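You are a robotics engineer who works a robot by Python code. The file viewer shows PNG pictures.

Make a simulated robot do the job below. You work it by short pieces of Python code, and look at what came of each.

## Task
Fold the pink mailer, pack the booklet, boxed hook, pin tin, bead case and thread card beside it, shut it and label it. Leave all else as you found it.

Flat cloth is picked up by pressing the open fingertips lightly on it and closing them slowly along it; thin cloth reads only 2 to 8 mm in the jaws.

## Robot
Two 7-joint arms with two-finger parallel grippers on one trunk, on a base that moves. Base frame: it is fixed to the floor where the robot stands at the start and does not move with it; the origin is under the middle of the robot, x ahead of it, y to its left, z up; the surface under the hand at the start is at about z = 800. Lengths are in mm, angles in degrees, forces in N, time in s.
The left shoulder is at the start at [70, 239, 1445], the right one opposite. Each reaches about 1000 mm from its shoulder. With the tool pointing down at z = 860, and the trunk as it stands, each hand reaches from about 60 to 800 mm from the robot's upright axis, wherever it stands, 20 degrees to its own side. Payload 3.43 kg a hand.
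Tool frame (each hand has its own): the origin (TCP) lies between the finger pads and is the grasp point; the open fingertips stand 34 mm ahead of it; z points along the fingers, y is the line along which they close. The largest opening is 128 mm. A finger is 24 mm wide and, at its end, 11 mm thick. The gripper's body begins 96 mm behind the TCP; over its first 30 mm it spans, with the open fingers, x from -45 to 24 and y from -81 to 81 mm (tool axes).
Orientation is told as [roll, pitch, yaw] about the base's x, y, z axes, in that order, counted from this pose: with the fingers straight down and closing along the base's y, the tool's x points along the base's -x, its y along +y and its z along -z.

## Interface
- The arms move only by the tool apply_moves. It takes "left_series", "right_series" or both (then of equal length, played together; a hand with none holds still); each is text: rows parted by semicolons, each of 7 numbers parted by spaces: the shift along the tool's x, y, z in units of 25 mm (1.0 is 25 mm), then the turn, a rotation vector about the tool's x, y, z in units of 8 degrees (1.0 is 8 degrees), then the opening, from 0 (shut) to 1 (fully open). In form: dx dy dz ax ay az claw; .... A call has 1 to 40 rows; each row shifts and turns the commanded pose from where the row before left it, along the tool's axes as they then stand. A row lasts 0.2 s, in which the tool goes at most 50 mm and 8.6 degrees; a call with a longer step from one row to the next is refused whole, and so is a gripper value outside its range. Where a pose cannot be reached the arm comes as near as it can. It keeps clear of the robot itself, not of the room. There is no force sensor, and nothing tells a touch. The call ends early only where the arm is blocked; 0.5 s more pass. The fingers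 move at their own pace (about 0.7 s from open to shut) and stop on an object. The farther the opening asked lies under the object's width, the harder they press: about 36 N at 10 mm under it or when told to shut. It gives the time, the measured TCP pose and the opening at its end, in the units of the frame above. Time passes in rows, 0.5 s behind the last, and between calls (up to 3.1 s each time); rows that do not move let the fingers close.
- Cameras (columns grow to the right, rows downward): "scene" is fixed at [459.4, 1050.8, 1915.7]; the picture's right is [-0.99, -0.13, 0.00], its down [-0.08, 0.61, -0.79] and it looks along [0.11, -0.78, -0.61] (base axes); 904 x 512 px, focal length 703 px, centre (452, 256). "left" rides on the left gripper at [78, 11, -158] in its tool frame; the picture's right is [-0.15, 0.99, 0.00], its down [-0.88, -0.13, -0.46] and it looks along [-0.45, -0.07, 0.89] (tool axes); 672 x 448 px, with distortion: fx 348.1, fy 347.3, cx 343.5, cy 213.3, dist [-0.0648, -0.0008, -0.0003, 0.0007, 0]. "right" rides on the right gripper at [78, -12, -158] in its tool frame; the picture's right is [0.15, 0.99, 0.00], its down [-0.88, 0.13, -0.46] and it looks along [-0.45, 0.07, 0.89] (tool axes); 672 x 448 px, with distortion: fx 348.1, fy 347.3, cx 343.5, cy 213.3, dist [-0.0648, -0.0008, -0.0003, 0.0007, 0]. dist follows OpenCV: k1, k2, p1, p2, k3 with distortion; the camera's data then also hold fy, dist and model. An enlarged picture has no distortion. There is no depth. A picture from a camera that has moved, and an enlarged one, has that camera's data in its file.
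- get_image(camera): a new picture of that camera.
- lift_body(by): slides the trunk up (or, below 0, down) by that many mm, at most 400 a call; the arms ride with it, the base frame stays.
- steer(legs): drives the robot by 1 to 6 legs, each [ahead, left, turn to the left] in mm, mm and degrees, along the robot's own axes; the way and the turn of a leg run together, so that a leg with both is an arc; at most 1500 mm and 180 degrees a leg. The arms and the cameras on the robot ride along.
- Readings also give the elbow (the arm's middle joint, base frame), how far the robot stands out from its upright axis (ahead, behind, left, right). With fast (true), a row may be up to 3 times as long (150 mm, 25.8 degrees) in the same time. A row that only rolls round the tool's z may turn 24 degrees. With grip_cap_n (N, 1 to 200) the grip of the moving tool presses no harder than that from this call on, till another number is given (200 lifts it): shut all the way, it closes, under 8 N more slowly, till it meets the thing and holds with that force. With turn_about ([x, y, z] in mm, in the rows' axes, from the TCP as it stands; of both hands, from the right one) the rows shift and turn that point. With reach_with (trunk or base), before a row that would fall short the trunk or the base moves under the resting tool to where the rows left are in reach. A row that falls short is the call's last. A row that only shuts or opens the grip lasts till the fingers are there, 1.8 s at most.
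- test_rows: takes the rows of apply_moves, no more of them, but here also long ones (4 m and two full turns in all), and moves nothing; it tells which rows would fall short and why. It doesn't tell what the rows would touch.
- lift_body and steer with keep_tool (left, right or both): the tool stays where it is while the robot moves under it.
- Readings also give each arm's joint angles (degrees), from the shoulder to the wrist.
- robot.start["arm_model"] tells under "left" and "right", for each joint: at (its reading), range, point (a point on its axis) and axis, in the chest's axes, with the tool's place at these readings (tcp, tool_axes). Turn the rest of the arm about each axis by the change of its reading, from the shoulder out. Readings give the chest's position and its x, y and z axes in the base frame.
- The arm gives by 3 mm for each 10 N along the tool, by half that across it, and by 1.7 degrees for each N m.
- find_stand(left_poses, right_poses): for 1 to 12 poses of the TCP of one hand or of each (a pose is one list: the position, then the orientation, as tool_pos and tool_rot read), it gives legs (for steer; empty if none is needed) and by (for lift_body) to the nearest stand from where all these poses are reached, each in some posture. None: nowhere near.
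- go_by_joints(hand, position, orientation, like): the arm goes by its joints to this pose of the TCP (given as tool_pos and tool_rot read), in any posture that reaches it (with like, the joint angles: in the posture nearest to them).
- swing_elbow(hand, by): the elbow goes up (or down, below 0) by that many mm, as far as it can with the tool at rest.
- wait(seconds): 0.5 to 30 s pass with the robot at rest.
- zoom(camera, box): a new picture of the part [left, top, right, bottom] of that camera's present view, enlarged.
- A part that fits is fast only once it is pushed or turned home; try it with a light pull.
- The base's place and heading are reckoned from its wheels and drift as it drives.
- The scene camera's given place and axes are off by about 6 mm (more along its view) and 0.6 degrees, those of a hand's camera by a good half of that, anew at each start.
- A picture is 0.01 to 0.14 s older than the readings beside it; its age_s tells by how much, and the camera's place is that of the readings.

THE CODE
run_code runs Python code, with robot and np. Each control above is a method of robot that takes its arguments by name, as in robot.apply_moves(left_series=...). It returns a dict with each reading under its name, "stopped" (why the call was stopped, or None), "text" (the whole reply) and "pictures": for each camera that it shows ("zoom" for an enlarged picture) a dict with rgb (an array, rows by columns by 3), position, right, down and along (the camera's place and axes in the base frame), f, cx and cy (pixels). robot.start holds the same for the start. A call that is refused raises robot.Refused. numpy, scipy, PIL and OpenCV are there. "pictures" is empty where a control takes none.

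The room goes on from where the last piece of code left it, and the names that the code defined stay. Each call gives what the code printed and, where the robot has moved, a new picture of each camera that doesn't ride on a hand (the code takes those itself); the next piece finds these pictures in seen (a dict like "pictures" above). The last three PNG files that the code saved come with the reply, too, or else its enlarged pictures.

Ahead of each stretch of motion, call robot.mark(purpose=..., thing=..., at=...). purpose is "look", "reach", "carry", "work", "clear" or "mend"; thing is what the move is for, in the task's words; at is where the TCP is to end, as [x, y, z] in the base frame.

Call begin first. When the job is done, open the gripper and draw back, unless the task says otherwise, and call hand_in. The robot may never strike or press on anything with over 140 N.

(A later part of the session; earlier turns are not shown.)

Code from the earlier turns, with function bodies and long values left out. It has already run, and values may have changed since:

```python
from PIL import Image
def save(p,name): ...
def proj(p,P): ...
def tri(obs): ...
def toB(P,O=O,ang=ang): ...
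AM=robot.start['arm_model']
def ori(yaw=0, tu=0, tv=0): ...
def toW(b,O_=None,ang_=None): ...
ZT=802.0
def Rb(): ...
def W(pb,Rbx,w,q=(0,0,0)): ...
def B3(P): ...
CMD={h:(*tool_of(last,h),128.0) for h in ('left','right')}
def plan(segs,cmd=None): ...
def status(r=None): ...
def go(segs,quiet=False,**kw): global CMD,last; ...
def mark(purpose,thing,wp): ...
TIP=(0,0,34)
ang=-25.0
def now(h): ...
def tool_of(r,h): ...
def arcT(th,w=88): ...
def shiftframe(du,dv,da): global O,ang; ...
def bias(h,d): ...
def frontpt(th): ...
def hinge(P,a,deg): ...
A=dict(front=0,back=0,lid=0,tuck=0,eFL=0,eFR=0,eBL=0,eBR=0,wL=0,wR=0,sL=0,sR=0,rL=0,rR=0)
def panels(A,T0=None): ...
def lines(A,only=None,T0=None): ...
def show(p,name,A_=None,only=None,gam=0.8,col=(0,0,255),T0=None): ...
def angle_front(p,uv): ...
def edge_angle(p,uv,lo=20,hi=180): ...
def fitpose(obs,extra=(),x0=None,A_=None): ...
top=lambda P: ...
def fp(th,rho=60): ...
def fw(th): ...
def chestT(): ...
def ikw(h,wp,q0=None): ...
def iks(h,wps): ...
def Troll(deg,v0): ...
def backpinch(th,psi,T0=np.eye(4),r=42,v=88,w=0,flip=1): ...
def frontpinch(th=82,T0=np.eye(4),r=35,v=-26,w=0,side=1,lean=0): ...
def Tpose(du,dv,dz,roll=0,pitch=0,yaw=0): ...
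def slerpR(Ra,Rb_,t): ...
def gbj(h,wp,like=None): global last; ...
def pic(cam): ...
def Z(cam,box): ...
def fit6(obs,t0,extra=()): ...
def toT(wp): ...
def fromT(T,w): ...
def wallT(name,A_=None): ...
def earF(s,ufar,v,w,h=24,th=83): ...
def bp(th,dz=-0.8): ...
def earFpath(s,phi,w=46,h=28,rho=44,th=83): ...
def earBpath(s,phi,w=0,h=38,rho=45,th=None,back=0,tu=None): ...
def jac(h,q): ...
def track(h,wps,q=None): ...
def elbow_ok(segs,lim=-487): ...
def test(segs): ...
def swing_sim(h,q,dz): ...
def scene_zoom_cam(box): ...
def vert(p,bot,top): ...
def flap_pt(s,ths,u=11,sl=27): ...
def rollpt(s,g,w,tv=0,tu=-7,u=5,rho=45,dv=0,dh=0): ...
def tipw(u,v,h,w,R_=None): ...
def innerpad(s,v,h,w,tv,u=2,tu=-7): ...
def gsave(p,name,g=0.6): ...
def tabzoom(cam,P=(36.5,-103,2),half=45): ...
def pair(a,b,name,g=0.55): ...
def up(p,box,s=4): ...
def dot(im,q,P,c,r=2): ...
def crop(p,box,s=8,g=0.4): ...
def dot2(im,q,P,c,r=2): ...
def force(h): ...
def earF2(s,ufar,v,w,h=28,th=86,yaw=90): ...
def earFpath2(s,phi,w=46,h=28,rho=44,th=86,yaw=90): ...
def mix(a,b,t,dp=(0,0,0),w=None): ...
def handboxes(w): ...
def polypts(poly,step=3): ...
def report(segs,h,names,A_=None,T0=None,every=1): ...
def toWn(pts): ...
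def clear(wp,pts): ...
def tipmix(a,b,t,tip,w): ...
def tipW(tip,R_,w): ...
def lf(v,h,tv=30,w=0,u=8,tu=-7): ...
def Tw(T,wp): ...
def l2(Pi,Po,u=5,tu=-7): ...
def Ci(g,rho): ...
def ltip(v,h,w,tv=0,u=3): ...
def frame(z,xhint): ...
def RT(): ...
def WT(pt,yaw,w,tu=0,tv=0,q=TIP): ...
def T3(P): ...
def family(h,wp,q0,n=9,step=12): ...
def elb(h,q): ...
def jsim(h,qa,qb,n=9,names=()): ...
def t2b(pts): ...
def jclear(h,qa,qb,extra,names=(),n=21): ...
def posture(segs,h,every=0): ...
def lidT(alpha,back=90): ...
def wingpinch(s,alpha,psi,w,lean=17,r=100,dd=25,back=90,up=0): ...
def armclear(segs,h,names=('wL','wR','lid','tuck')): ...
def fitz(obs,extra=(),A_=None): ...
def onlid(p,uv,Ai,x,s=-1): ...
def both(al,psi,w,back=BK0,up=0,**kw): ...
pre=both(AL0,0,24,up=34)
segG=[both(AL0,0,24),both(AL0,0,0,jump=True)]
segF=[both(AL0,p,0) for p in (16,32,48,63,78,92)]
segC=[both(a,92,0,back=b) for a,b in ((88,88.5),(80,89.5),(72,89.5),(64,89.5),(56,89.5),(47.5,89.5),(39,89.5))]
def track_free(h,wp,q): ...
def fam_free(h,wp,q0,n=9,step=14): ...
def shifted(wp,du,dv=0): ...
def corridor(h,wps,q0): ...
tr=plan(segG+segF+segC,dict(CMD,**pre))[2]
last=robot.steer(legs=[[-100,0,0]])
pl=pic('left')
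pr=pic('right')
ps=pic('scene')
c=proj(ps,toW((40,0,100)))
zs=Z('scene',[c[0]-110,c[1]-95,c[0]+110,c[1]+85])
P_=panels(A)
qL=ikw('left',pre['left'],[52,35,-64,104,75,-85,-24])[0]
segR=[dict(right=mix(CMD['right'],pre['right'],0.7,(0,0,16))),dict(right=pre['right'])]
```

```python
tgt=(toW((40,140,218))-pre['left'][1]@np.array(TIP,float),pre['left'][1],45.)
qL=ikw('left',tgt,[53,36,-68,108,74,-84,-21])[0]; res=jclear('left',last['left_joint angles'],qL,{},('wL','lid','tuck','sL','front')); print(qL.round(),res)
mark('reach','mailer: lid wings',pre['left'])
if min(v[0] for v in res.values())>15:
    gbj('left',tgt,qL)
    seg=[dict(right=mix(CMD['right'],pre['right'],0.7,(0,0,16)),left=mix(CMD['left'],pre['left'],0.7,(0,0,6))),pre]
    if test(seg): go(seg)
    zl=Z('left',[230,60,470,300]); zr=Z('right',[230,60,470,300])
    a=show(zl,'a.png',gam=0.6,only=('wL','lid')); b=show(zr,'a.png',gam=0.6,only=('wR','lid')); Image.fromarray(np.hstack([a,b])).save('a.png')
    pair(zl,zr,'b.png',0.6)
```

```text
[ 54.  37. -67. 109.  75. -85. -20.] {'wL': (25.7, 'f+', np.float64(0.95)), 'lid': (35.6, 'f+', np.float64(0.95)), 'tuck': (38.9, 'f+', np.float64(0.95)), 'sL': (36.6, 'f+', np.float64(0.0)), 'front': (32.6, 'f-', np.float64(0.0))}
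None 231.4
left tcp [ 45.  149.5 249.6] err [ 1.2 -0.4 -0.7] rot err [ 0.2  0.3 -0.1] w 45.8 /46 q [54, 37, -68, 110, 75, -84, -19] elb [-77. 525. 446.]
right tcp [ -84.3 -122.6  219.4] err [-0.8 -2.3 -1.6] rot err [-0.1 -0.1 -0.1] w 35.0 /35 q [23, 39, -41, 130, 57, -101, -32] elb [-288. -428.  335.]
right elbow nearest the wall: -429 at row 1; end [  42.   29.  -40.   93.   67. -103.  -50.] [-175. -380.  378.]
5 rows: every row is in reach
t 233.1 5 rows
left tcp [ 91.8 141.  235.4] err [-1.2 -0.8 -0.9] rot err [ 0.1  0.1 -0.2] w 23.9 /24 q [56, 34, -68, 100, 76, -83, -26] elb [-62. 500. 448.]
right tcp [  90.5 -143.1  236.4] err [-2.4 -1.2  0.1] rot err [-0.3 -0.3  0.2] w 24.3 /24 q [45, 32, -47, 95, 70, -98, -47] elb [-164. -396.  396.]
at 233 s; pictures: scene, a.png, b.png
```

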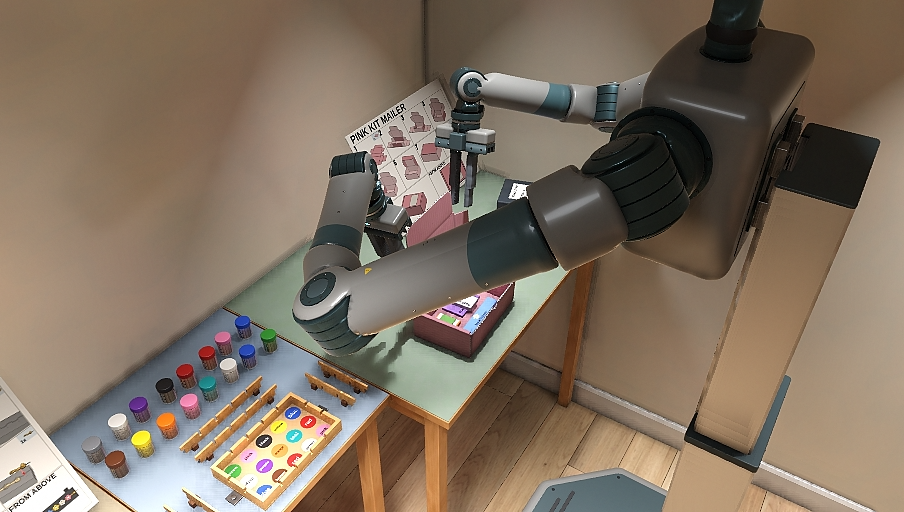

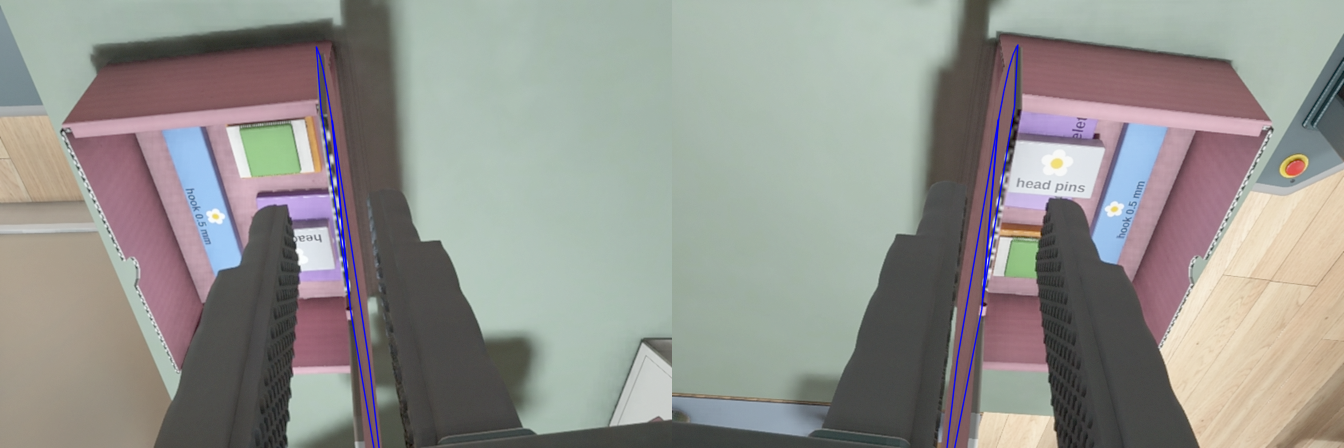

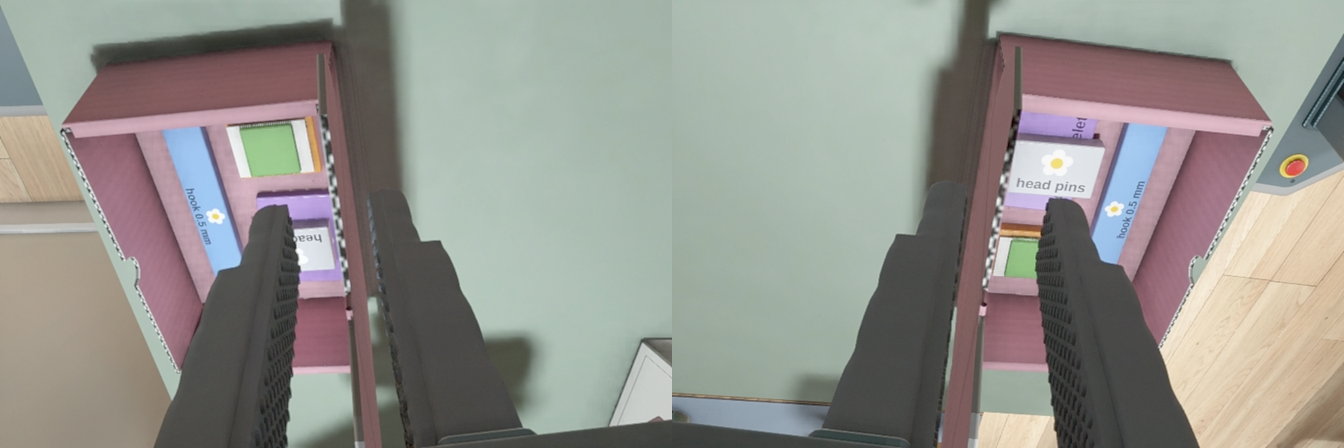

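```python
obs=[(zl,(349,293),lambda P:P['wL'][6]),(zl,(325,114),lambda P:P['wL'][5]),(zl,(320,55),lambda P:P['wL'][4]),(zl,(64,131),lambda P:P['front'][6]),(zl,(100,69),(-71,109.7,1.2)),(zl,(331,42),(71,109.7,1.2)),
     (zr,(315,289),lambda P:P['wR'][6]),(zr,(342,111),lambda P:P['wR'][5]),(zr,(346,48),lambda P:P['wR'][4]),(zr,(1270-672,129),lambda P:P['front'][1]),(zr,(1229-672,64),(-71,-109.7,1.2)),(zr,(1000-672,37),(71,-109.7,1.2))]
x=fitz(obs,('front','back','lid'))
```

```text
du,dv,da,dz [-0.9  -0.94 -0.12  0.75] {'front': 90.3, 'back': 84.8, 'lid': -0.9} res [ 2.7 -1.3 -0.3 -1.  -0.4  0.5 -1.8  0.5  0.4  0.3 -0.6 -0.1 -1.2  1.7
  0.4 -1.1  0.3  0.2 -2.4  1.5  1.   2.  -0.8 -0.4  2.  -0.2 -0.1 -0.6
  0.3  0.5  0.1 -0.9 -0.5  1.2 -0.3 -0.1]
at 233 s; pictures: none, as the robot has not moved
```

```python
shiftframe(-0.9,-0.9,-0.1); A.update(front=89.3,back=85,lid=-1.2); AL0=96.2; BK0=85
bias('left',(-1,-0.6,-0.8)); bias('right',(-1.8,-1.5,-0.6))
segG=[both(AL0,0,22,back=BK0),both(AL0,0,0,back=BK0,jump=True)]
segF=[both(AL0,p,0,back=BK0) for p in (15.5,31,46.5,62,77,92)]
segC=[both(a,92,0,back=b) for a,b in ((88,87.5),(80,89.5),(72,89.5),(64,89.5),(56,89.5),(47.5,89.5),(39.5,89.5))]
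posture(segG+segF+segC,'right'); posture(segG+segF+segC,'left')
if test(segG+segF+segC):
    mark('reach','mailer: lid wings',segG[0]['left'])
    go(segG)
    if 1.5<last['left_gripper_width']<4 and 1.5<last['right_gripper_width']<4:
        mark('work','mailer: lid wings',segF[-1]['left'])
        go(segF)
        A.update(wL=92,wR=92)
    pl=pic('left'); pr=pic('right'); a=show(pl,'a.png',gam=0.6); b=show(pr,'a.png',gam=0.6); Image.fromarray(np.hstack([a,b])).save('a.png'); pair(pl,pr,'b.png',0.6)
```

```text
right joint margins [ 37.  20.  99.  14.  96.   4. 123.] elbow v -398.0 -158.0 u min -629.0 h min 217.0 end [-29.  -0. -14. 118. -28. -24.  25.]
left joint margins [93. 42. 45. 20. 91. 10. 70.] elbow v 404.0 492.0 u min -260.0 h min 276.0 end [  27.   20. -102.  111.  -43. -102.  102.]
right elbow nearest the wall: -398 at row 5; end [-29.  -0. -14. 118. -28. -24.  25.] [-629. -177.  256.]
22 rows: every row is in reach
t 233.9 2 rows
left tcp [ 90.5 133.5 208.5] err [0.4 1.5 4.5] rot err [ 0.  -0.5  0. ] w 1.8 /0 q [54, 32, -69, 98, 73, -81, -27] elb [-67. 490. 431.]
right tcp [  91.5 -135.1  211.5] err [ 1.5 -3.2  7.5] rot err [ 0.1 -0.4  0.2] w 1.9 /0 q [43, 32, -48, 93, 68, -96, -49] elb [-168. -389.  384.]
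t 237.0 12 rows
left tcp [ 58.   95.6 211. ] err [ 2.6 -0.2  3.3] rot err [-0.1 -1.1 -0.6] w 1.8 /0 q [44, 20, -64, 110, 38, -105, 76] elb [-89. 409. 364.]
right tcp [ 56.1 -95.1 215.2] err [0.8 0.7 7.5] rot err [-0.1 -1.1  0.1] w 1.9 /0 q [35, 25, -49, 113, 35, -107, 54] elb [-193. -340.  329.]
at 237 s; pictures: scene, a.png, b.png
```

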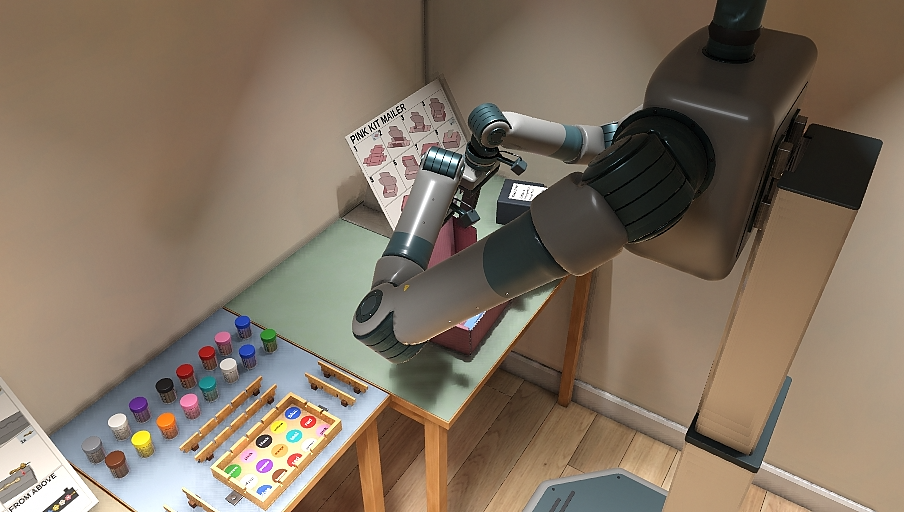

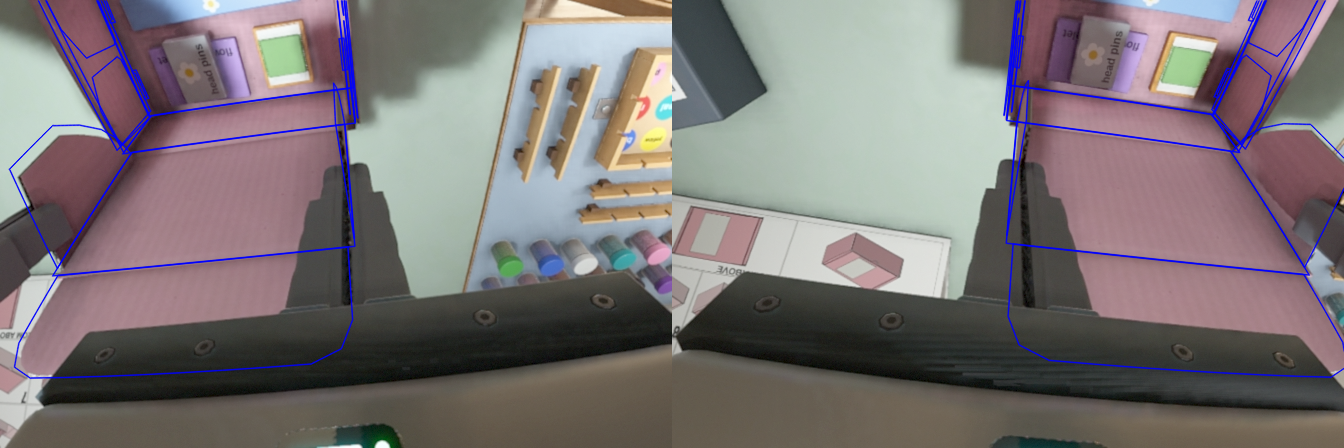

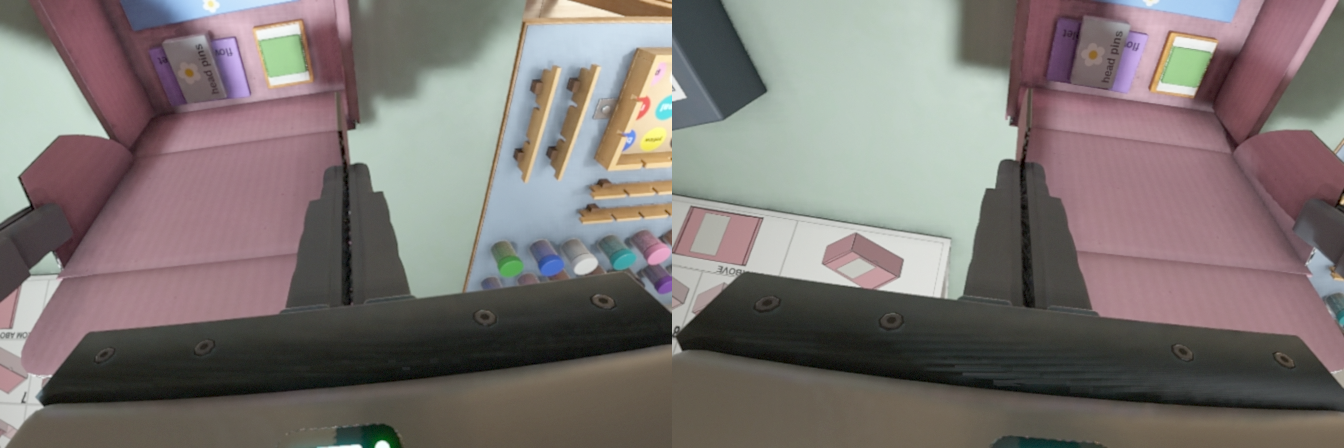

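```python
zl=Z('left',[0,60,380,310]); zr=Z('right',[300,60,671,310]); gsave(zl,'a.png',0.55); gsave(zr,'b.png',0.55)
```

```text
at 237 s; pictures: a.png, b.png
```

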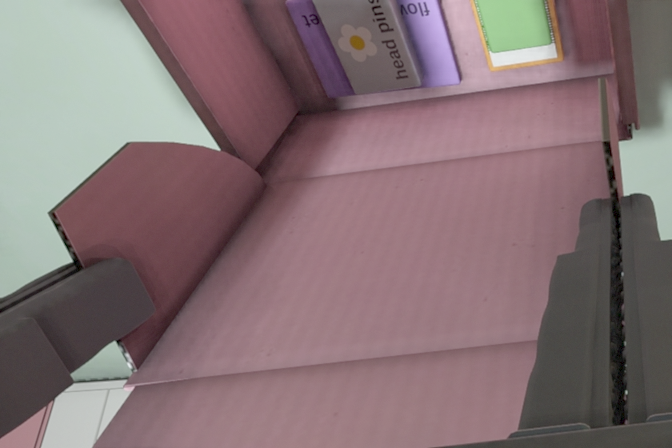

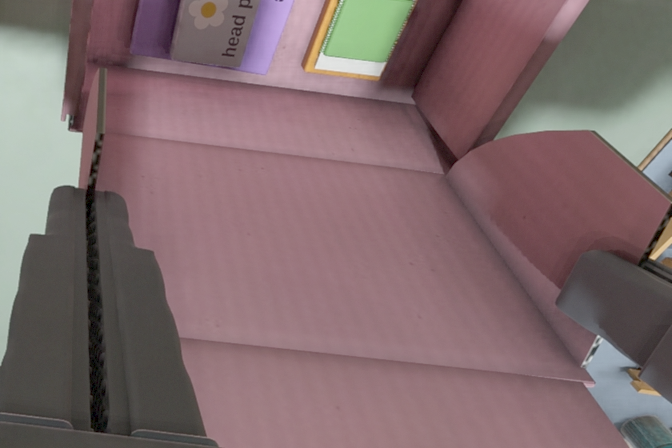

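```python
obs=[(zl,(128,143),lambda P:P['wR'][4]),(zl,(52,213),lambda P:P['wR'][5]),(zl,(124,385),lambda P:P['lid'][1]),(zl,(602,79),lambda P:P['wL'][4]),(zl,(605,143),lambda P:P['wL'][5]),
     (zl,(299,113),(68.2,-100,2.5)),(zl,(400,171),lambda P:P['back'][[1,2]]),(zl,(580,145),lambda P:P['back'][[1,2]]),(zl,(500,344),lambda P:P['lid'][[1,2]]),(zl,(590,78),[(68.2,-50,2.5),(68.2,50,2.5)]),(zl,(636,128),(71,109.7,73)),
     (zr,(592,131),lambda P:P['wL'][4]),(zr,(595,383),lambda P:P['lid'][2]),(zr,(102,69),lambda P:P['wR'][4]),(zr,(99,134),lambda P:P['wR'][5]),(zr,(414,101),(68.2,100,2.5)),
     (zr,(150,139),lambda P:P['back'][[1,2]]),(zr,(430,172),lambda P:P['back'][[1,2]]),(zr,(200,340),lambda P:P['lid'][[1,2]]),(zr,(120,68),[(68.2,-50,2.5),(68.2,50,2.5)]),(zr,(63,119),(71,-109.7,73))]
x=fitz(obs,('back','lid','wL','wR'))
Ai=dict(A,back=x[4],lid=x[5],wL=x[6],wR=x[7]); al=180-x[4]-x[5]; print('alpha',al)
H,er,ed=lidT(al,x[4]); Oi=toW([x[0],x[1],0])[:2]
for h,s in (('left',1),('right',-1)):
    p,Rm=now(h); t=np.r_[toB(p+Rm@TIP,Oi,ang+x[2]),(p+Rm@TIP)[2]-ZT-x[3]]-H; zb=-(Rb().T@Rm)[:,2]
    print(h,'r',(t@er).round(1),'d',(t@ed).round(1),'v',t[1].round(1),'lean',np.degrees(np.arctan2(zb@ed,zb@er)).round(1))
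```

```text
du,dv,da,dz [0.71 1.62 0.37 1.73] {'back': 81.3, 'lid': 3.4, 'wL': 92.1, 'wR': 92.3} res [-1.7 -1.5  1.5  0.  -1.3  1.7  1.2  1.1 -1.3 -1.  -2.3  0.1 -1.  -1.8
 -0.1 -2.   1.1 -0.9 -2.1 -0.6  2.1 -2.1 -3.9 -2.3 -1.3  0.6 -0.7 -0.1
  0.   2.2  2.1 -0.3 -0.4 -0.1 -0.4  0.1 -0.2  3.9  1.7  2.8  2.2  2.7
  3.3  1.1  1.  -1.5  0.7]
alpha 95.28955412522372
left r 103.7 d 25.0 v 95.2 lean 17.4
right r 106.7 d 29.1 v -95.4 lean 17.3
at 237 s; pictures: none, as the robot has not moved
```

```python
HOFF=1
GP={1:dict(r=103.7,dd=25.5),-1:dict(r=107,dd=28)}
def wp2(s,al,psi=92,w=0,back=89.5,up=0): return wingpinch(s,al,psi,w,back=back,up=up,**GP[s])
def both2(al,back=89.5,w=0,up=0,**kw): return dict(left=wp2(1,al,92,w,back,up),right=wp2(-1,al,92,w,back,up),**kw)
segC=[both2(a,b) for a,b in ((89,86.5),(81,89),(73,89.5),(65,89.5),(56.8,89.5),(48.6,89.5),(40.4,89.5))]
posture(segC,'right'); posture(segC,'left')
mark('work','mailer: lid',segC[-1]['left'])
if test(segC): go(segC)
A.update(back=89.5,lid=180-89.5-40.4,wL=92,wR=92)
pl=pic('left'); pr=pic('right'); a=show(pl,'a.png',gam=0.6); b=show(pr,'a.png',gam=0.6); Image.fromarray(np.hstack([a,b])).save('a.png'); pair(pl,pr,'b.png',0.6)
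ps=pic('scene'); c=proj(ps,toW((0,0,90))); zs=Z('scene',[c[0]-110,c[1]-80,c[0]+110,c[1]+70]); show(zs,'c.png')
```

```text
right joint margins [ 66.  51.  82.  13. 112.  11.  87.] elbow v -416.0 -364.0 u min -437.0 h min 282.0 end [  0.  36. -65. 119. -52. -66.  85.]
left joint margins [ 94.  44.  45.  20. 122.  10.  71.] elbow v 412.0 422.0 u min -260.0 h min 280.0 end [  28.   21. -102.  112.  -42. -102.  101.]
right elbow nearest the wall: -416 at row 6; end [  0.  36. -65. 119. -52. -66.  85.] [-437. -412.  282.]
7 rows: every row is in reach
t 239.2 7 rows
left tcp [-54.5  96.9 134.1] err [ 2.1  1.1 -0.7] rot err [ 0.2  0.3 -0.2] w 1.8 /0 q [25, 22, -98, 113, -44, -100, 98] elb [-216.  425.  270.]
right tcp [-59.6 -95.6 133.9] err [ 1.1  0.1 -1.1] rot err [-0.3 -0.1  0.3] w 1.9 /0 q [2, 36, -68, 119, -52, -67, 86] elb [-417. -394.  280.]
at 239 s; pictures: scene, a.png, b.png, c.png
```

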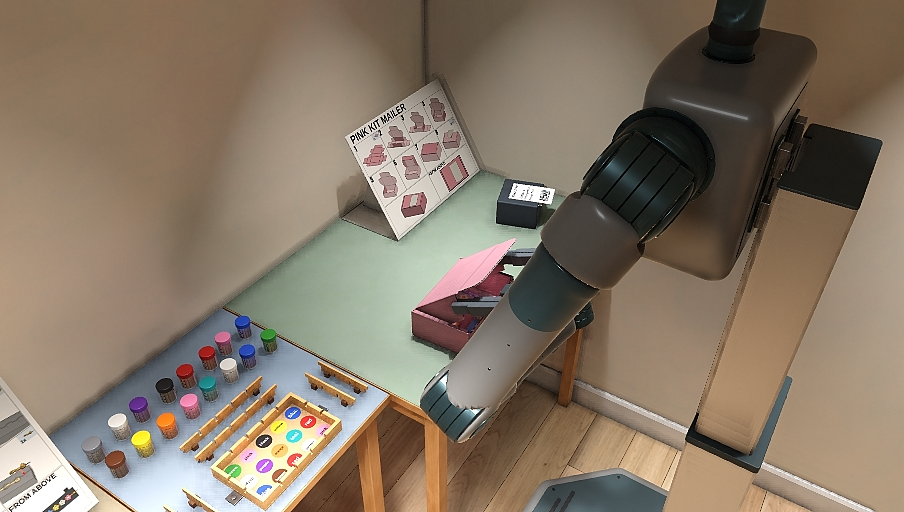

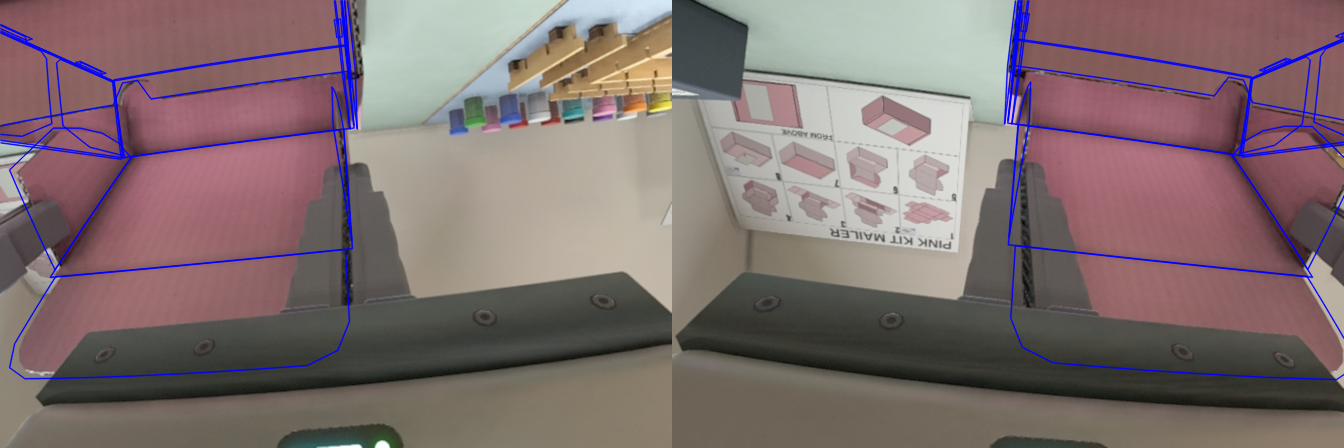

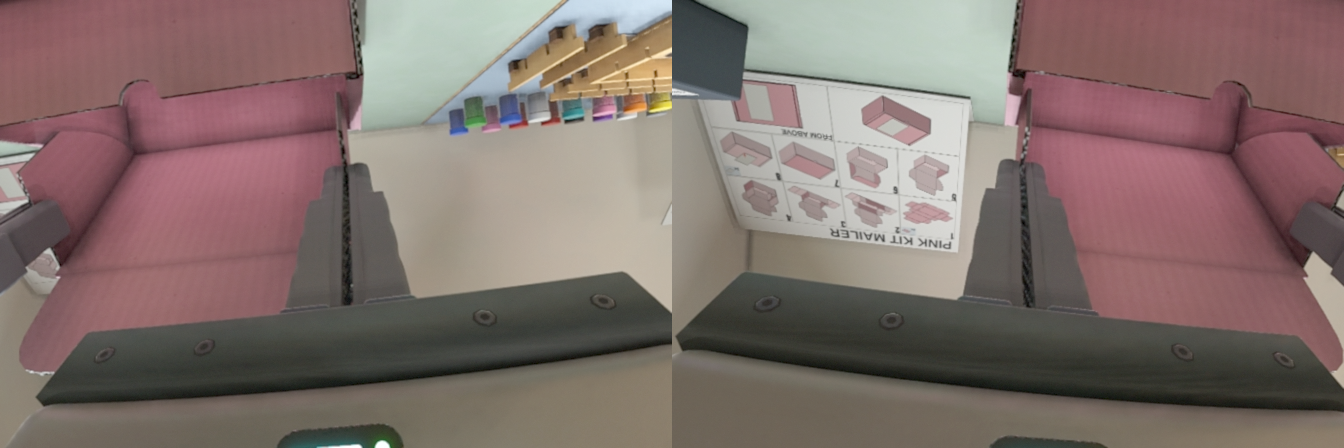

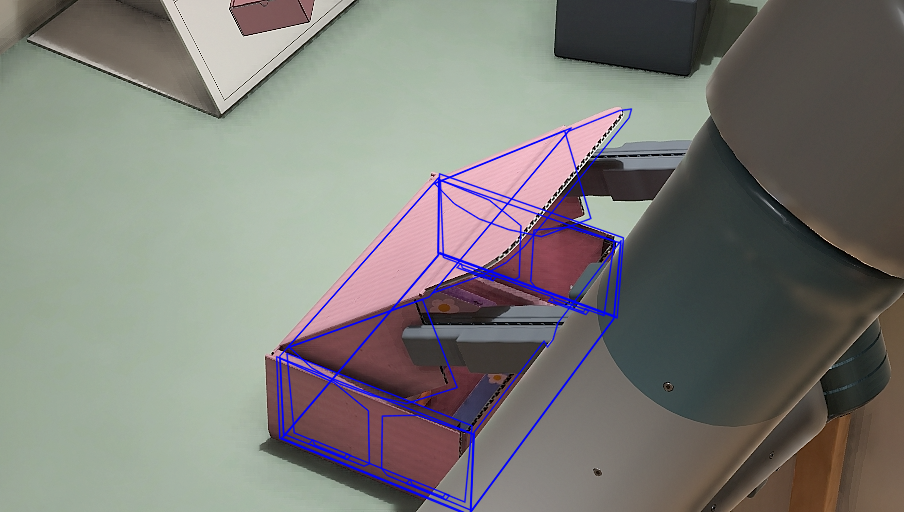

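```python
zl=Z('left',[0,20,380,385]); zr=Z('right',[300,20,671,385]); gsave(zl,'a.png',0.5); gsave(zr,'b.png',0.5)
```

```text
at 239 s; pictures: a.png, b.png
```

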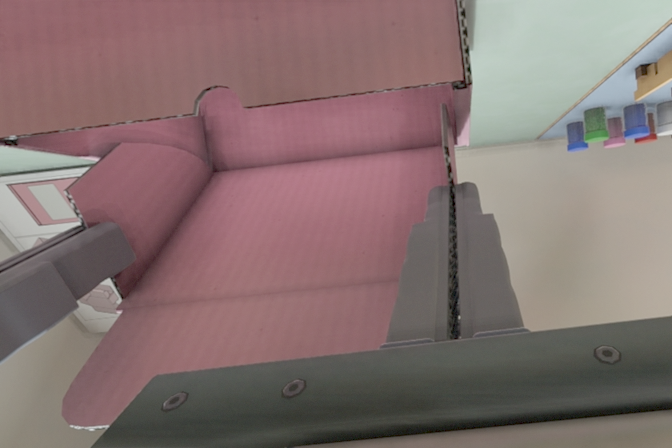

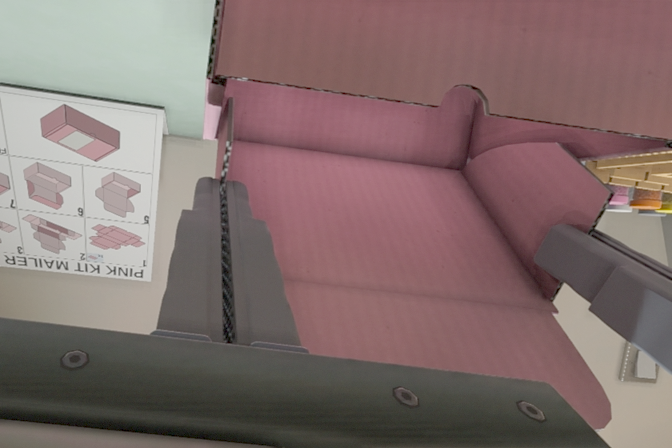

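```python
obs=[(zl,(466,84),lambda P:P['front'][6]),(zl,(196,113),lambda P:P['front'][2]),(zl,(243,106),lambda P:P['front'][5]),(zl,(122,142),lambda P:P['wR'][4]),(zl,(67,190),lambda P:P['wR'][5]),(zl,(118,309),lambda P:P['lid'][1]),(zl,(444,105),lambda P:P['wL'][4]),(zl,(447,148),lambda P:P['wL'][5]),
     (zl,(300,162),lambda P:P['back'][[1,2]]),(zl,(430,149),lambda P:P['back'][[1,2]]),(zl,(300,292),lambda P:P['lid'][[1,2]]),
     (zr,(213,78),lambda P:P['front'][1]),(zr,(440,106),lambda P:P['front'][2]),(zr,(488,113),lambda P:P['front'][5]),(zr,(557,142),lambda P:P['wL'][4]),(zr,(611,191),lambda P:P['wL'][5]),(zr,(558,313),lambda P:P['lid'][2]),(zr,(230,98),lambda P:P['wR'][4]),(zr,(229,141),lambda P:P['wR'][5]),
     (zr,(260,145),lambda P:P['back'][[1,2]]),(zr,(440,167),lambda P:P['back'][[1,2]]),(zr,(400,295),lambda P:P['lid'][[1,2]])]
x=fitz(obs,('lid','front'))
for nm,a,b in (('notchR',(196,113),(440,106)),('notchL',(243,106),(488,113)),('wL4',(444,105),(557,142)),('wL5',(447,148),(611,191)),('wR4',(122,142),(230,98)),('wR5',(67,190),(229,141)),('notch bottom',(215,88),(463,86))):
    X,e=tri([(zl,a),(zr,b)]); print(nm,B3(X).round(1),e)
print(panels(A)['wL'][[4,5]].round(1))
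```

```text
du,dv,da,dz [ 4.92  1.64 -0.45  0.24] {'lid': 49.2, 'front': 88.4} res [ 0.3 -0.8  1.7  0.9  0.8 -0.5  1.5  1.   0.5 -0.  -0.1  0.2  0.3  0.2
 -0.5  2.   0.7 -1.3 -0.1 -1.5  1.7 -0.1 -0.9  1.6  1.3 -0.5  1.  -1.
 -1.3 -1.4 -0.2 -0.  -0.6  0.2 -0.3  0.5  0.4 -1.2 -0.1  0.1 -0.3 -0.5
 -0.3  0.2  1.5 -1.1 -1.5 -1.8 -0.4 -0.3 -1.8 -0.3  0.9  0.4]
notchR [-66.6  -8.4  72.1] [0.7, 0.7]
notchL [-66.6  13.   72. ] [0.9, 0.9]
wL4 [-8.8 98.2 64.5] [0.1, 0.1]
wL5 [-43.9  98.3  95. ] [0.3, 0.3]
wR4 [ -9.8 -94.7  64. ] [0.9, 0.9]
wR5 [-46.5 -94.4  94.5] [0.4, 0.4]
notch bottom [-65.4   1.   62.1] [0.7, 0.7]
[[-16.3  94.8  62. ]
 [-52.1  94.8  92.5]]
at 239 s; pictures: none, as the robot has not moved
```

```python
shiftframe(*x[:3]); A.update(lid=49.2,front=88.4); HOFF=0.3; AL1=41.3
def lidpt(al,r,d,v,back=89.5):
    H,er,ed=lidT(al,back); return H+er*r+ed*d+np.array([0,v,0.])
def tuckC(al,phi,rho=45,v=-15,off=1.25,back=89.5):
    H,er,ed=lidT(al,back); f=np.radians(phi); et=er*np.cos(f)+ed*np.sin(f); n=-ed*np.cos(f)+er*np.sin(f)
    return H+135*er+rho*et+off*n+np.array([0,v,0.])
QLr=(11.3,0,33.3)
def rt(P,tilt,w=0,yaw=0): return W(P,ori(yaw,-tilt,0),w,QLr)
def along(wp,d,w,dv=0): return (wp[0]-wp[1][:,2]*d+Rb()@np.array([0,dv,0.]),wp[1],float(w))
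c0=CMD['right']
segR=[dict(right=(c0[0],c0[1],16.),jump=True),dict(right=along(c0,34,16,-3)),dict(right=rt(lidpt(AL1,176,35,-127),60)),dict(right=rt(lidpt(AL1,186,-16,-122),46)),dict(right=rt(lidpt(AL1,181,-16,-25),36)),dict(right=rt(tuckC(AL1,5),36),n=2)]
report(segR,'right',['tuck','wR','lid'])
posture(segR,'right'); ok=test(segR)
```

```text
0 [-34. -98. 122.] {'tuck': (25.2, 'f+'), 'wR': (5.9, 'f+'), 'lid': (19.8, 'f+')}
1 [ -65. -101.  135.] {'tuck': (30.3, 'f+'), 'wR': (26.9, 'f+'), 'lid': (32.2, 'f+')}
2 [ -72. -114.  154.] {'tuck': (21.9, 'f+'), 'wR': (39.4, 'f+'), 'lid': (35.2, 'f+')}
3 [ -79. -127.  172.] {'tuck': (25.9, 'f+'), 'wR': (55.8, 'f+'), 'lid': (50.3, 'f+')}
4 [ -65. -124.  194.] {'tuck': (20.5, 'f+'), 'wR': (54.4, 'f+'), 'lid': (48.7, 'f+')}
5 [ -51. -122.  215.] {'tuck': (24.2, 'f+'), 'wR': (60.3, 'f+'), 'lid': (54.7, 'f+')}
6 [-49. -90. 214.] {'tuck': (15.4, 'f+'), 'wR': (56.9, 'f-'), 'lid': (51.2, 'f-')}
7 [-47. -57. 212.] {'tuck': (15.4, 'f-'), 'wR': (62.3, 'f-'), 'lid': (49.6, 'f+')}
8 [-46. -25. 210.] {'tuck': (15.4, 'f+'), 'wR': (81.4, 'f-'), 'lid': (48.2, 'f-')}
9 [-52. -20. 203.] {'tuck': (6.1, 'f-'), 'wR': (83.5, 'f-'), 'lid': (45.4, 'f-')}
10 [-57. -15. 196.] {'tuck': (-2.6, 'f-'), 'wR': (86.1, 'f-'), 'lid': (42.8, 'f-')}
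right joint margins [ 65.  45.  78.   0. 110.   5.  86.] elbow v -458.0 -322.0 u min -449.0 h min 270.0 end [  22.   22.  -69.  137.   -5. -109.   66.]
right elbow nearest the wall: -458 at row 4; end [  22.   22.  -69.  137.   -5. -109.   66.] [-289. -323.  271.]
11 rows: right hand would fall short: row 6 (row 6: joint 4 at its end (1 is at the shoulder); short by 4.0 mm and 1.0 degrees; another posture of the arm reaches the last pose; with reach_with the robot looks for a place from which the rows are in reach)
at 239 s; pictures: scene
```

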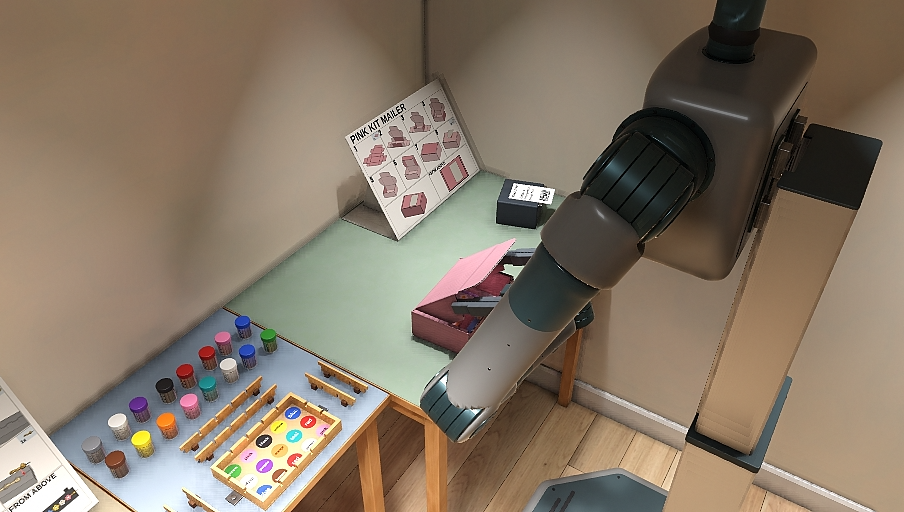

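```python
def rt(P,tilt,w=0,tv=0): return W(P,ori(0,-tilt,tv),w,QLr)
VT=0
segR=[dict(right=(c0[0],c0[1],16.),jump=True),dict(right=along(c0,34,16,-3)),dict(right=rt(lidpt(AL1,170,33,-127),60,0,6)),dict(right=rt(lidpt(AL1,178,-15,-120),47,0,11)),dict(right=rt(lidpt(AL1,179,-15,-20),37,0,3)),dict(right=rt(tuckC(AL1,5,v=VT),36),n=2)]
report(segR,'right',['tuck','wR'])
posture(segR,'right'); ok=test(segR)
cl=CMD['left']
stop=W((88.5,VT,42),ori(-60,0,0),0,TIP)
print({k:clear(stop,polypts(panels(A)[k],1.5)) for k in ('back','lid','tuck')})
segL=[dict(left=(cl[0],cl[1],16.),jump=True),dict(left=along(cl,34,16,3)),dict(left=tipmix(cl,stop,0.17,(-60,138,130),0)),dict(left=tipmix(cl,stop,0.55,(40,145,115),0)),dict(left=tipmix(cl,stop,0.85,(100,70,85),0)),dict(left=tipmix(cl,stop,1,(96,VT,48),0)),dict(left=stop)]
report(segL,'left',['tuck','wL','lid','sL','back'])
posture(segL,'left')
fold=[dict(right=rt(tuckC(a,f,v=VT),t)) for a,f,t in ((41,18,40),(40.5,31,45),(40,44,50),(39.5,57,56),(39,70,62),(38.5,83,68),(38,95,74),(37,107,80))]
entry=[dict(right=rt(tuckC(a,f,v=VT),t)) for a,f,t in ((32,108,83),(27.5,108,85),(23.5,107,86))]
posture(segR+fold+entry,'right'); print(test(segR+segL+fold+entry))
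```

```text
0 [-34. -98. 122.] {'tuck': (25.2, 'f+'), 'wR': (5.9, 'f+')}
1 [ -65. -101.  135.] {'tuck': (30.3, 'f+'), 'wR': (26.9, 'f+')}
2 [ -69. -114.  152.] {'tuck': (21.0, 'f+'), 'wR': (35.6, 'f+')}
3 [ -73. -126.  170.] {'tuck': (24.2, 'f+'), 'wR': (48.6, 'f+')}
4 [ -59. -123.  189.] {'tuck': (17.8, 'f+'), 'wR': (46.0, 'f+')}
5 [ -45. -119.  209.] {'tuck': (20.5, 'f+'), 'wR': (50.2, 'f+')}
6 [-45. -86. 209.] {'tuck': (13.9, 'f+'), 'wR': (51.7, 'f-')}
7 [-45. -53. 209.] {'tuck': (14.0, 'f+'), 'wR': (61.5, 'f-')}
8 [-45. -20. 208.] {'tuck': (14.5, 'f-'), 'wR': (84.2, 'f-')}
9 [-51. -10. 202.] {'tuck': (6.0, 'f-'), 'wR': (91.2, 'f-')}
10 [-57.  -0. 196.] {'tuck': (-2.3, 'f+'), 'wR': (98.8, 'f-')}
right joint margins [ 65.  39.  75.   4. 110.   4.  86.] elbow v -432.0 -283.0 u min -449.0 h min 245.0 end [  25.   21.  -72.  136.   -4. -111.   69.]
right elbow nearest the wall: -432 at row 4; end [  25.   21.  -72.  136.   -4. -111.   69.] [-270. -313.  277.]
11 rows: every row is in reach
{'back': (2.9, 'f-'), 'lid': (2.9, 'f-'), 'tuck': (39.1, 'palm')}
0 [-31.  94. 121.] {'tuck': (24.2, 'f-'), 'wL': (6.2, 'f+'), 'lid': (18.2, 'f-'), 'sL': (36.4, 'f+'), 'back': (111.9, 'f-')}
1 [-62.  97. 135.] {'tuck': (28.4, 'f-'), 'wL': (25.1, 'f-'), 'lid': (29.8, 'f-'), 'sL': (50.0, 'f+'), 'back': (145.9, 'f-')}
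2 [-61. 117. 132.] {'tuck': (31.8, 'f-'), 'wL': (22.3, 'f-'), 'lid': (31.5, 'f-'), 'sL': (48.1, 'f-'), 'back': (144.0, 'f-')}
3 [-60. 138. 130.] {'tuck': (46.0, 'f-'), 'wL': (35.3, 'f-'), 'lid': (43.3, 'f-'), 'sL': (50.1, 'f-'), 'back': (143.1, 'f-')}
4 [-40. 139. 127.] {'tuck': (39.7, 'F-'), 'wL': (29.4, 'f-'), 'lid': (36.3, 'f-'), 'sL': (48.3, 'f-'), 'back': (123.6, 'f-')}
5 [-19. 140. 124.] {'tuck': (34.6, 'F-'), 'wL': (29.6, 'f-'), 'lid': (31.6, 'f-'), 'sL': (47.1, 'f-'), 'back': (105.1, 'f-')}
6 [  1. 141. 121.] {'tuck': (24.1, 'palm'), 'wL': (30.0, 'f-'), 'lid': (30.0, 'f-'), 'sL': (46.6, 'f-'), 'back': (87.6, 'f-')}
7 [ 20. 143. 118.] {'tuck': (15.5, 'palm'), 'wL': (31.8, 'f-'), 'lid': (31.8, 'f-'), 'sL': (46.8, 'f-'), 'back': (72.0, 'f-')}
8 [ 40. 145. 115.] {'tuck': (17.4, 'palm'), 'wL': (36.6, 'f-'), 'lid': (36.6, 'f-'), 'sL': (47.7, 'f-'), 'back': (59.2, 'f-')}
9 [ 55. 126. 107.] {'tuck': (10.4, 'palm'), 'wL': (22.4, 'f-'), 'lid': (22.4, 'f-'), 'sL': (31.4, 'f-'), 'back': (40.3, 'f-')}
10 [ 70. 107.  99.] {'tuck': (23.4, 'palm'), 'wL': (11.4, 'f-'), 'lid': (11.3, 'f-'), 'sL': (20.7, 'f-'), 'back': (25.4, 'f-')}
11 [85. 88. 92.] {'tuck': (37.6, 'palm'), 'wL': (13.4, 'f-'), 'lid': (13.2, 'f-'), 'sL': (20.3, 'f+'), 'back': (15.5, 'f-')}
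12 [100.  70.  85.] {'tuck': (52.4, 'palm'), 'wL': (30.1, 'f-'), 'lid': (17.1, 'f-'), 'sL': (37.6, 'f-'), 'back': (17.1, 'f-')}
13 [98. 35. 66.] {'tuck': (48.2, 'palm'), 'wL': (55.1, 'f+'), 'lid': (11.4, 'f-'), 'sL': (63.8, 'f+'), 'back': (11.4, 'f-')}
14 [96.  0. 48.] {'tuck': (48.0, 'palm'), 'wL': (72.9, 'cam'), 'lid': (10.4, 'f-'), 'sL': (96.4, 'F+'), 'back': (10.4, 'f-')}
15 [89.  0. 42.] {'tuck': (39.1, 'palm'), 'wL': (64.4, 'cam'), 'lid': (2.9, 'f-'), 'sL': (93.1, 'F+'), 'back': (2.9, 'f-')}
left joint margins [89. 28. 47. 17. 96. 11. 74.] elbow v 295.0 518.0 u min -290.0 h min 265.0 end [  62.    5. -100.   70.   67.  -70.   14.]
right joint margins [ 65.  39.  33.   4. 101.   4.  58.] elbow v -432.0 -283.0 u min -449.0 h min 245.0 end [  26.   19. -114.   95.  -63. -101.  114.]
right elbow nearest the wall: -432 at row 4; end [  26.   19. -114.   95.  -63. -101.  114.] [-281. -301.  268.]
38 rows: every row is in reach
True
at 239 s; pictures: scene
```

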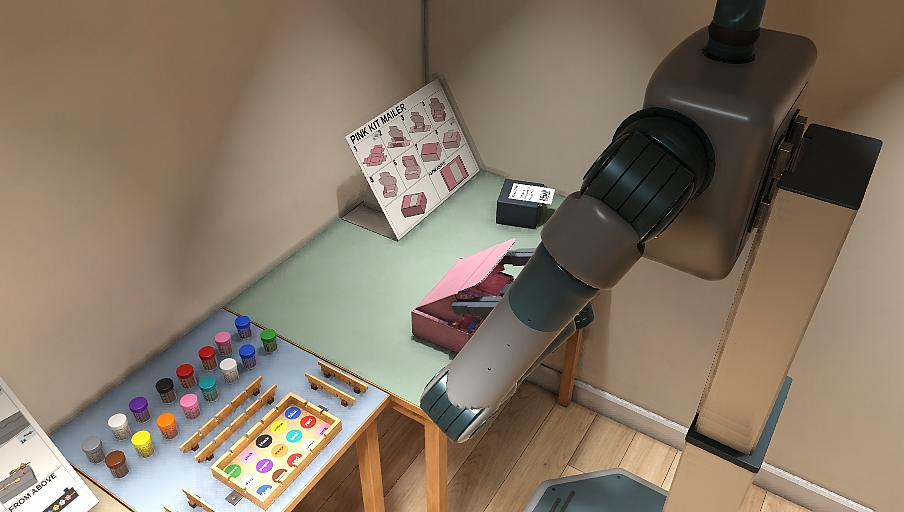

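```python
mark('reach','mailer: tuck flap',segR[-1]['right'])
go(segR)
pl=pic('left'); pr=pic('right'); a=show(pl,'a.png',gam=0.6); b=show(pr,'a.png',gam=0.6); Image.fromarray(np.hstack([a,b])).save('a.png')
ps=pic('scene'); c=proj(ps,toW((0,0,110))); zs=Z('scene',[c[0]-110,c[1]-80,c[0]+110,c[1]+70]); save(zs,'c.png')
```

```text
t 243.0 11 rows
left tcp [-60.4  95.6 135.2] err [1.8 2.  0.4] rot err [ 0.2  0.3 -0.1] w 1.8 /0 q [25, 22, -98, 113, -44, -100, 98] elb [-226.  422.  272.]
right tcp [-78.1  -1.1 224. ] err [-0.8 -1.1  0.9] rot err [-0.2 -0.4 -0. ] w 0.1 /0 q [12, 15, -59, 136, -13, -108, 52] elb [-330. -263.  237.]
at 243 s; pictures: scene, a.png, c.png
```

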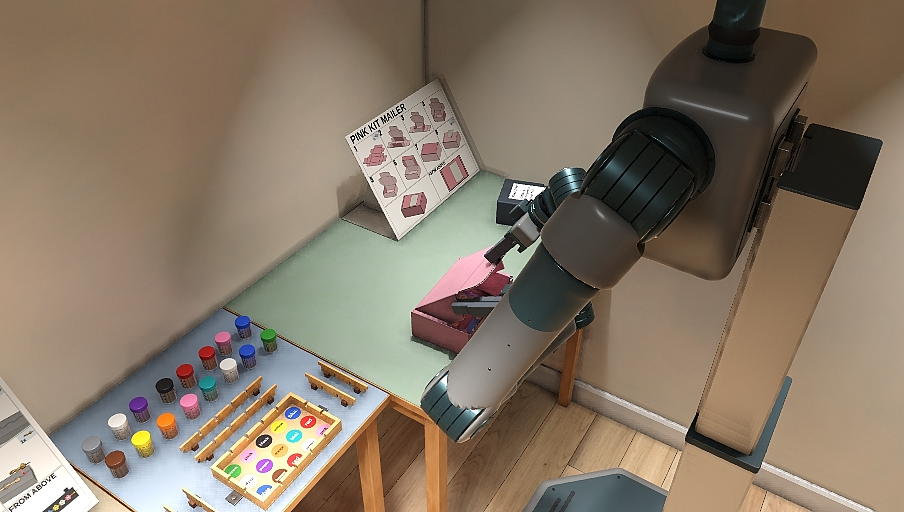

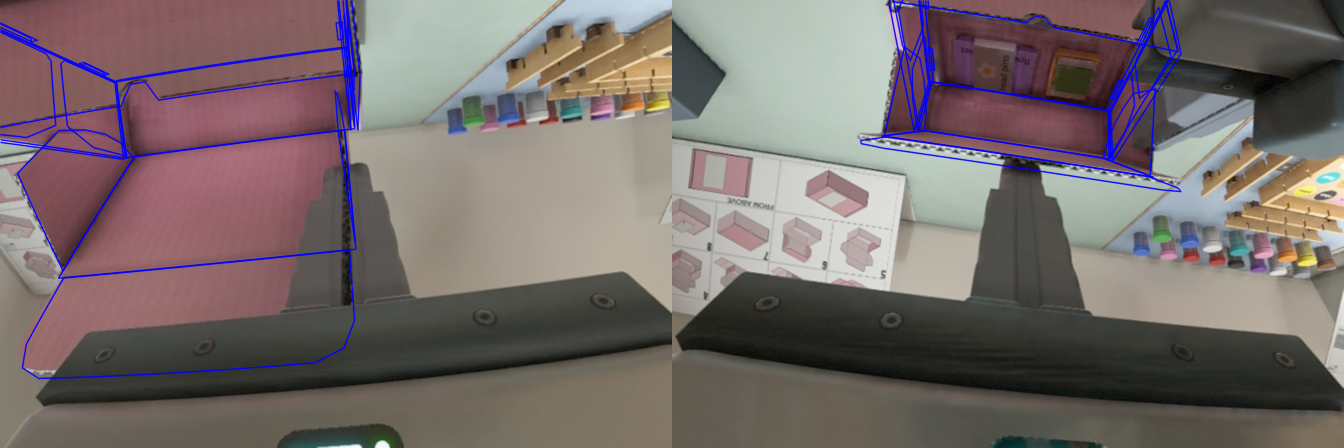

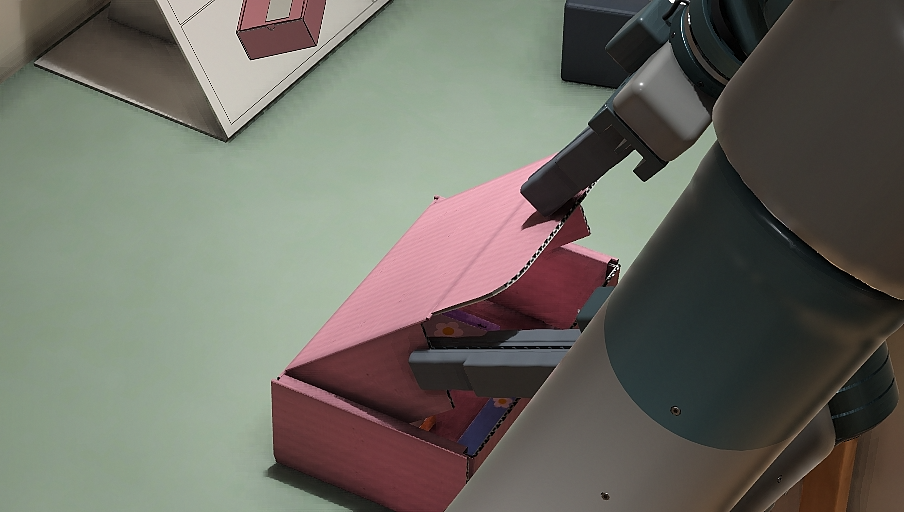

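```python
cl=CMD['left']
segL=[dict(left=(cl[0],cl[1],16.),jump=True),dict(left=along(cl,34,16,3),right=rt(tuckC(39,12,v=VT),38)),dict(left=tipmix(cl,stop,0.17,(-58,142,132),0)),dict(left=tipmix(cl,stop,0.55,(45,160,128),0)),dict(left=tipmix(cl,stop,0.85,(112,80,92),0)),dict(left=tipmix(cl,stop,1,(99,VT+5,52),0)),dict(left=stop)]
P_=panels(A); print({k:min(clear(t['left'],polypts(P_[k])) for t in plan(segL)[2][2:-1]) for k in ('tuck','wL','lid','sL','back')})
mark('reach','mailer: back wall, to steady it',stop)
if test(segL): go(segL)
A.update(tuck=12,lid=51.5)
pl=pic('left'); pr=pic('right'); a=show(pl,'a.png',gam=0.6); b=show(pr,'a.png',gam=0.6); Image.fromarray(np.hstack([a,b])).save('a.png')
ps=pic('scene'); c=proj(ps,toW((0,0,110))); zs=Z('scene',[c[0]-110,c[1]-80,c[0]+110,c[1]+70]); save(zs,'c.png')
```

```text
{'tuck': (28.3, 'palm'), 'wL': (22.3, 'f-'), 'lid': (13.4, 'f-'), 'sL': (25.7, 'f-'), 'back': (13.4, 'f-')}
right elbow nearest the wall: -285 at row 16; end [  10.   17.  -61.  135.  -16. -105.   54.] [-363. -285.  238.]
16 rows: every row is in reach
t 247.0 16 rows
left tcp [89.   0.6 77. ] err [0.5 0.6 1. ] rot err [0.1 0.1 0. ] w 0.1 /0 q [59, 7, -93, 71, 62, -74, 13] elb [-36. 299. 422.]
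right tcp [-86.2  -1.3 211.6] err [-0.3 -1.3 -0.9] rot err [-0.3  0.1 -0. ] w 0.1 /0 q [10, 17, -62, 136, -17, -105, 53] elb [-352. -279.  236.]
at 247 s; pictures: scene, a.png, c.png
```

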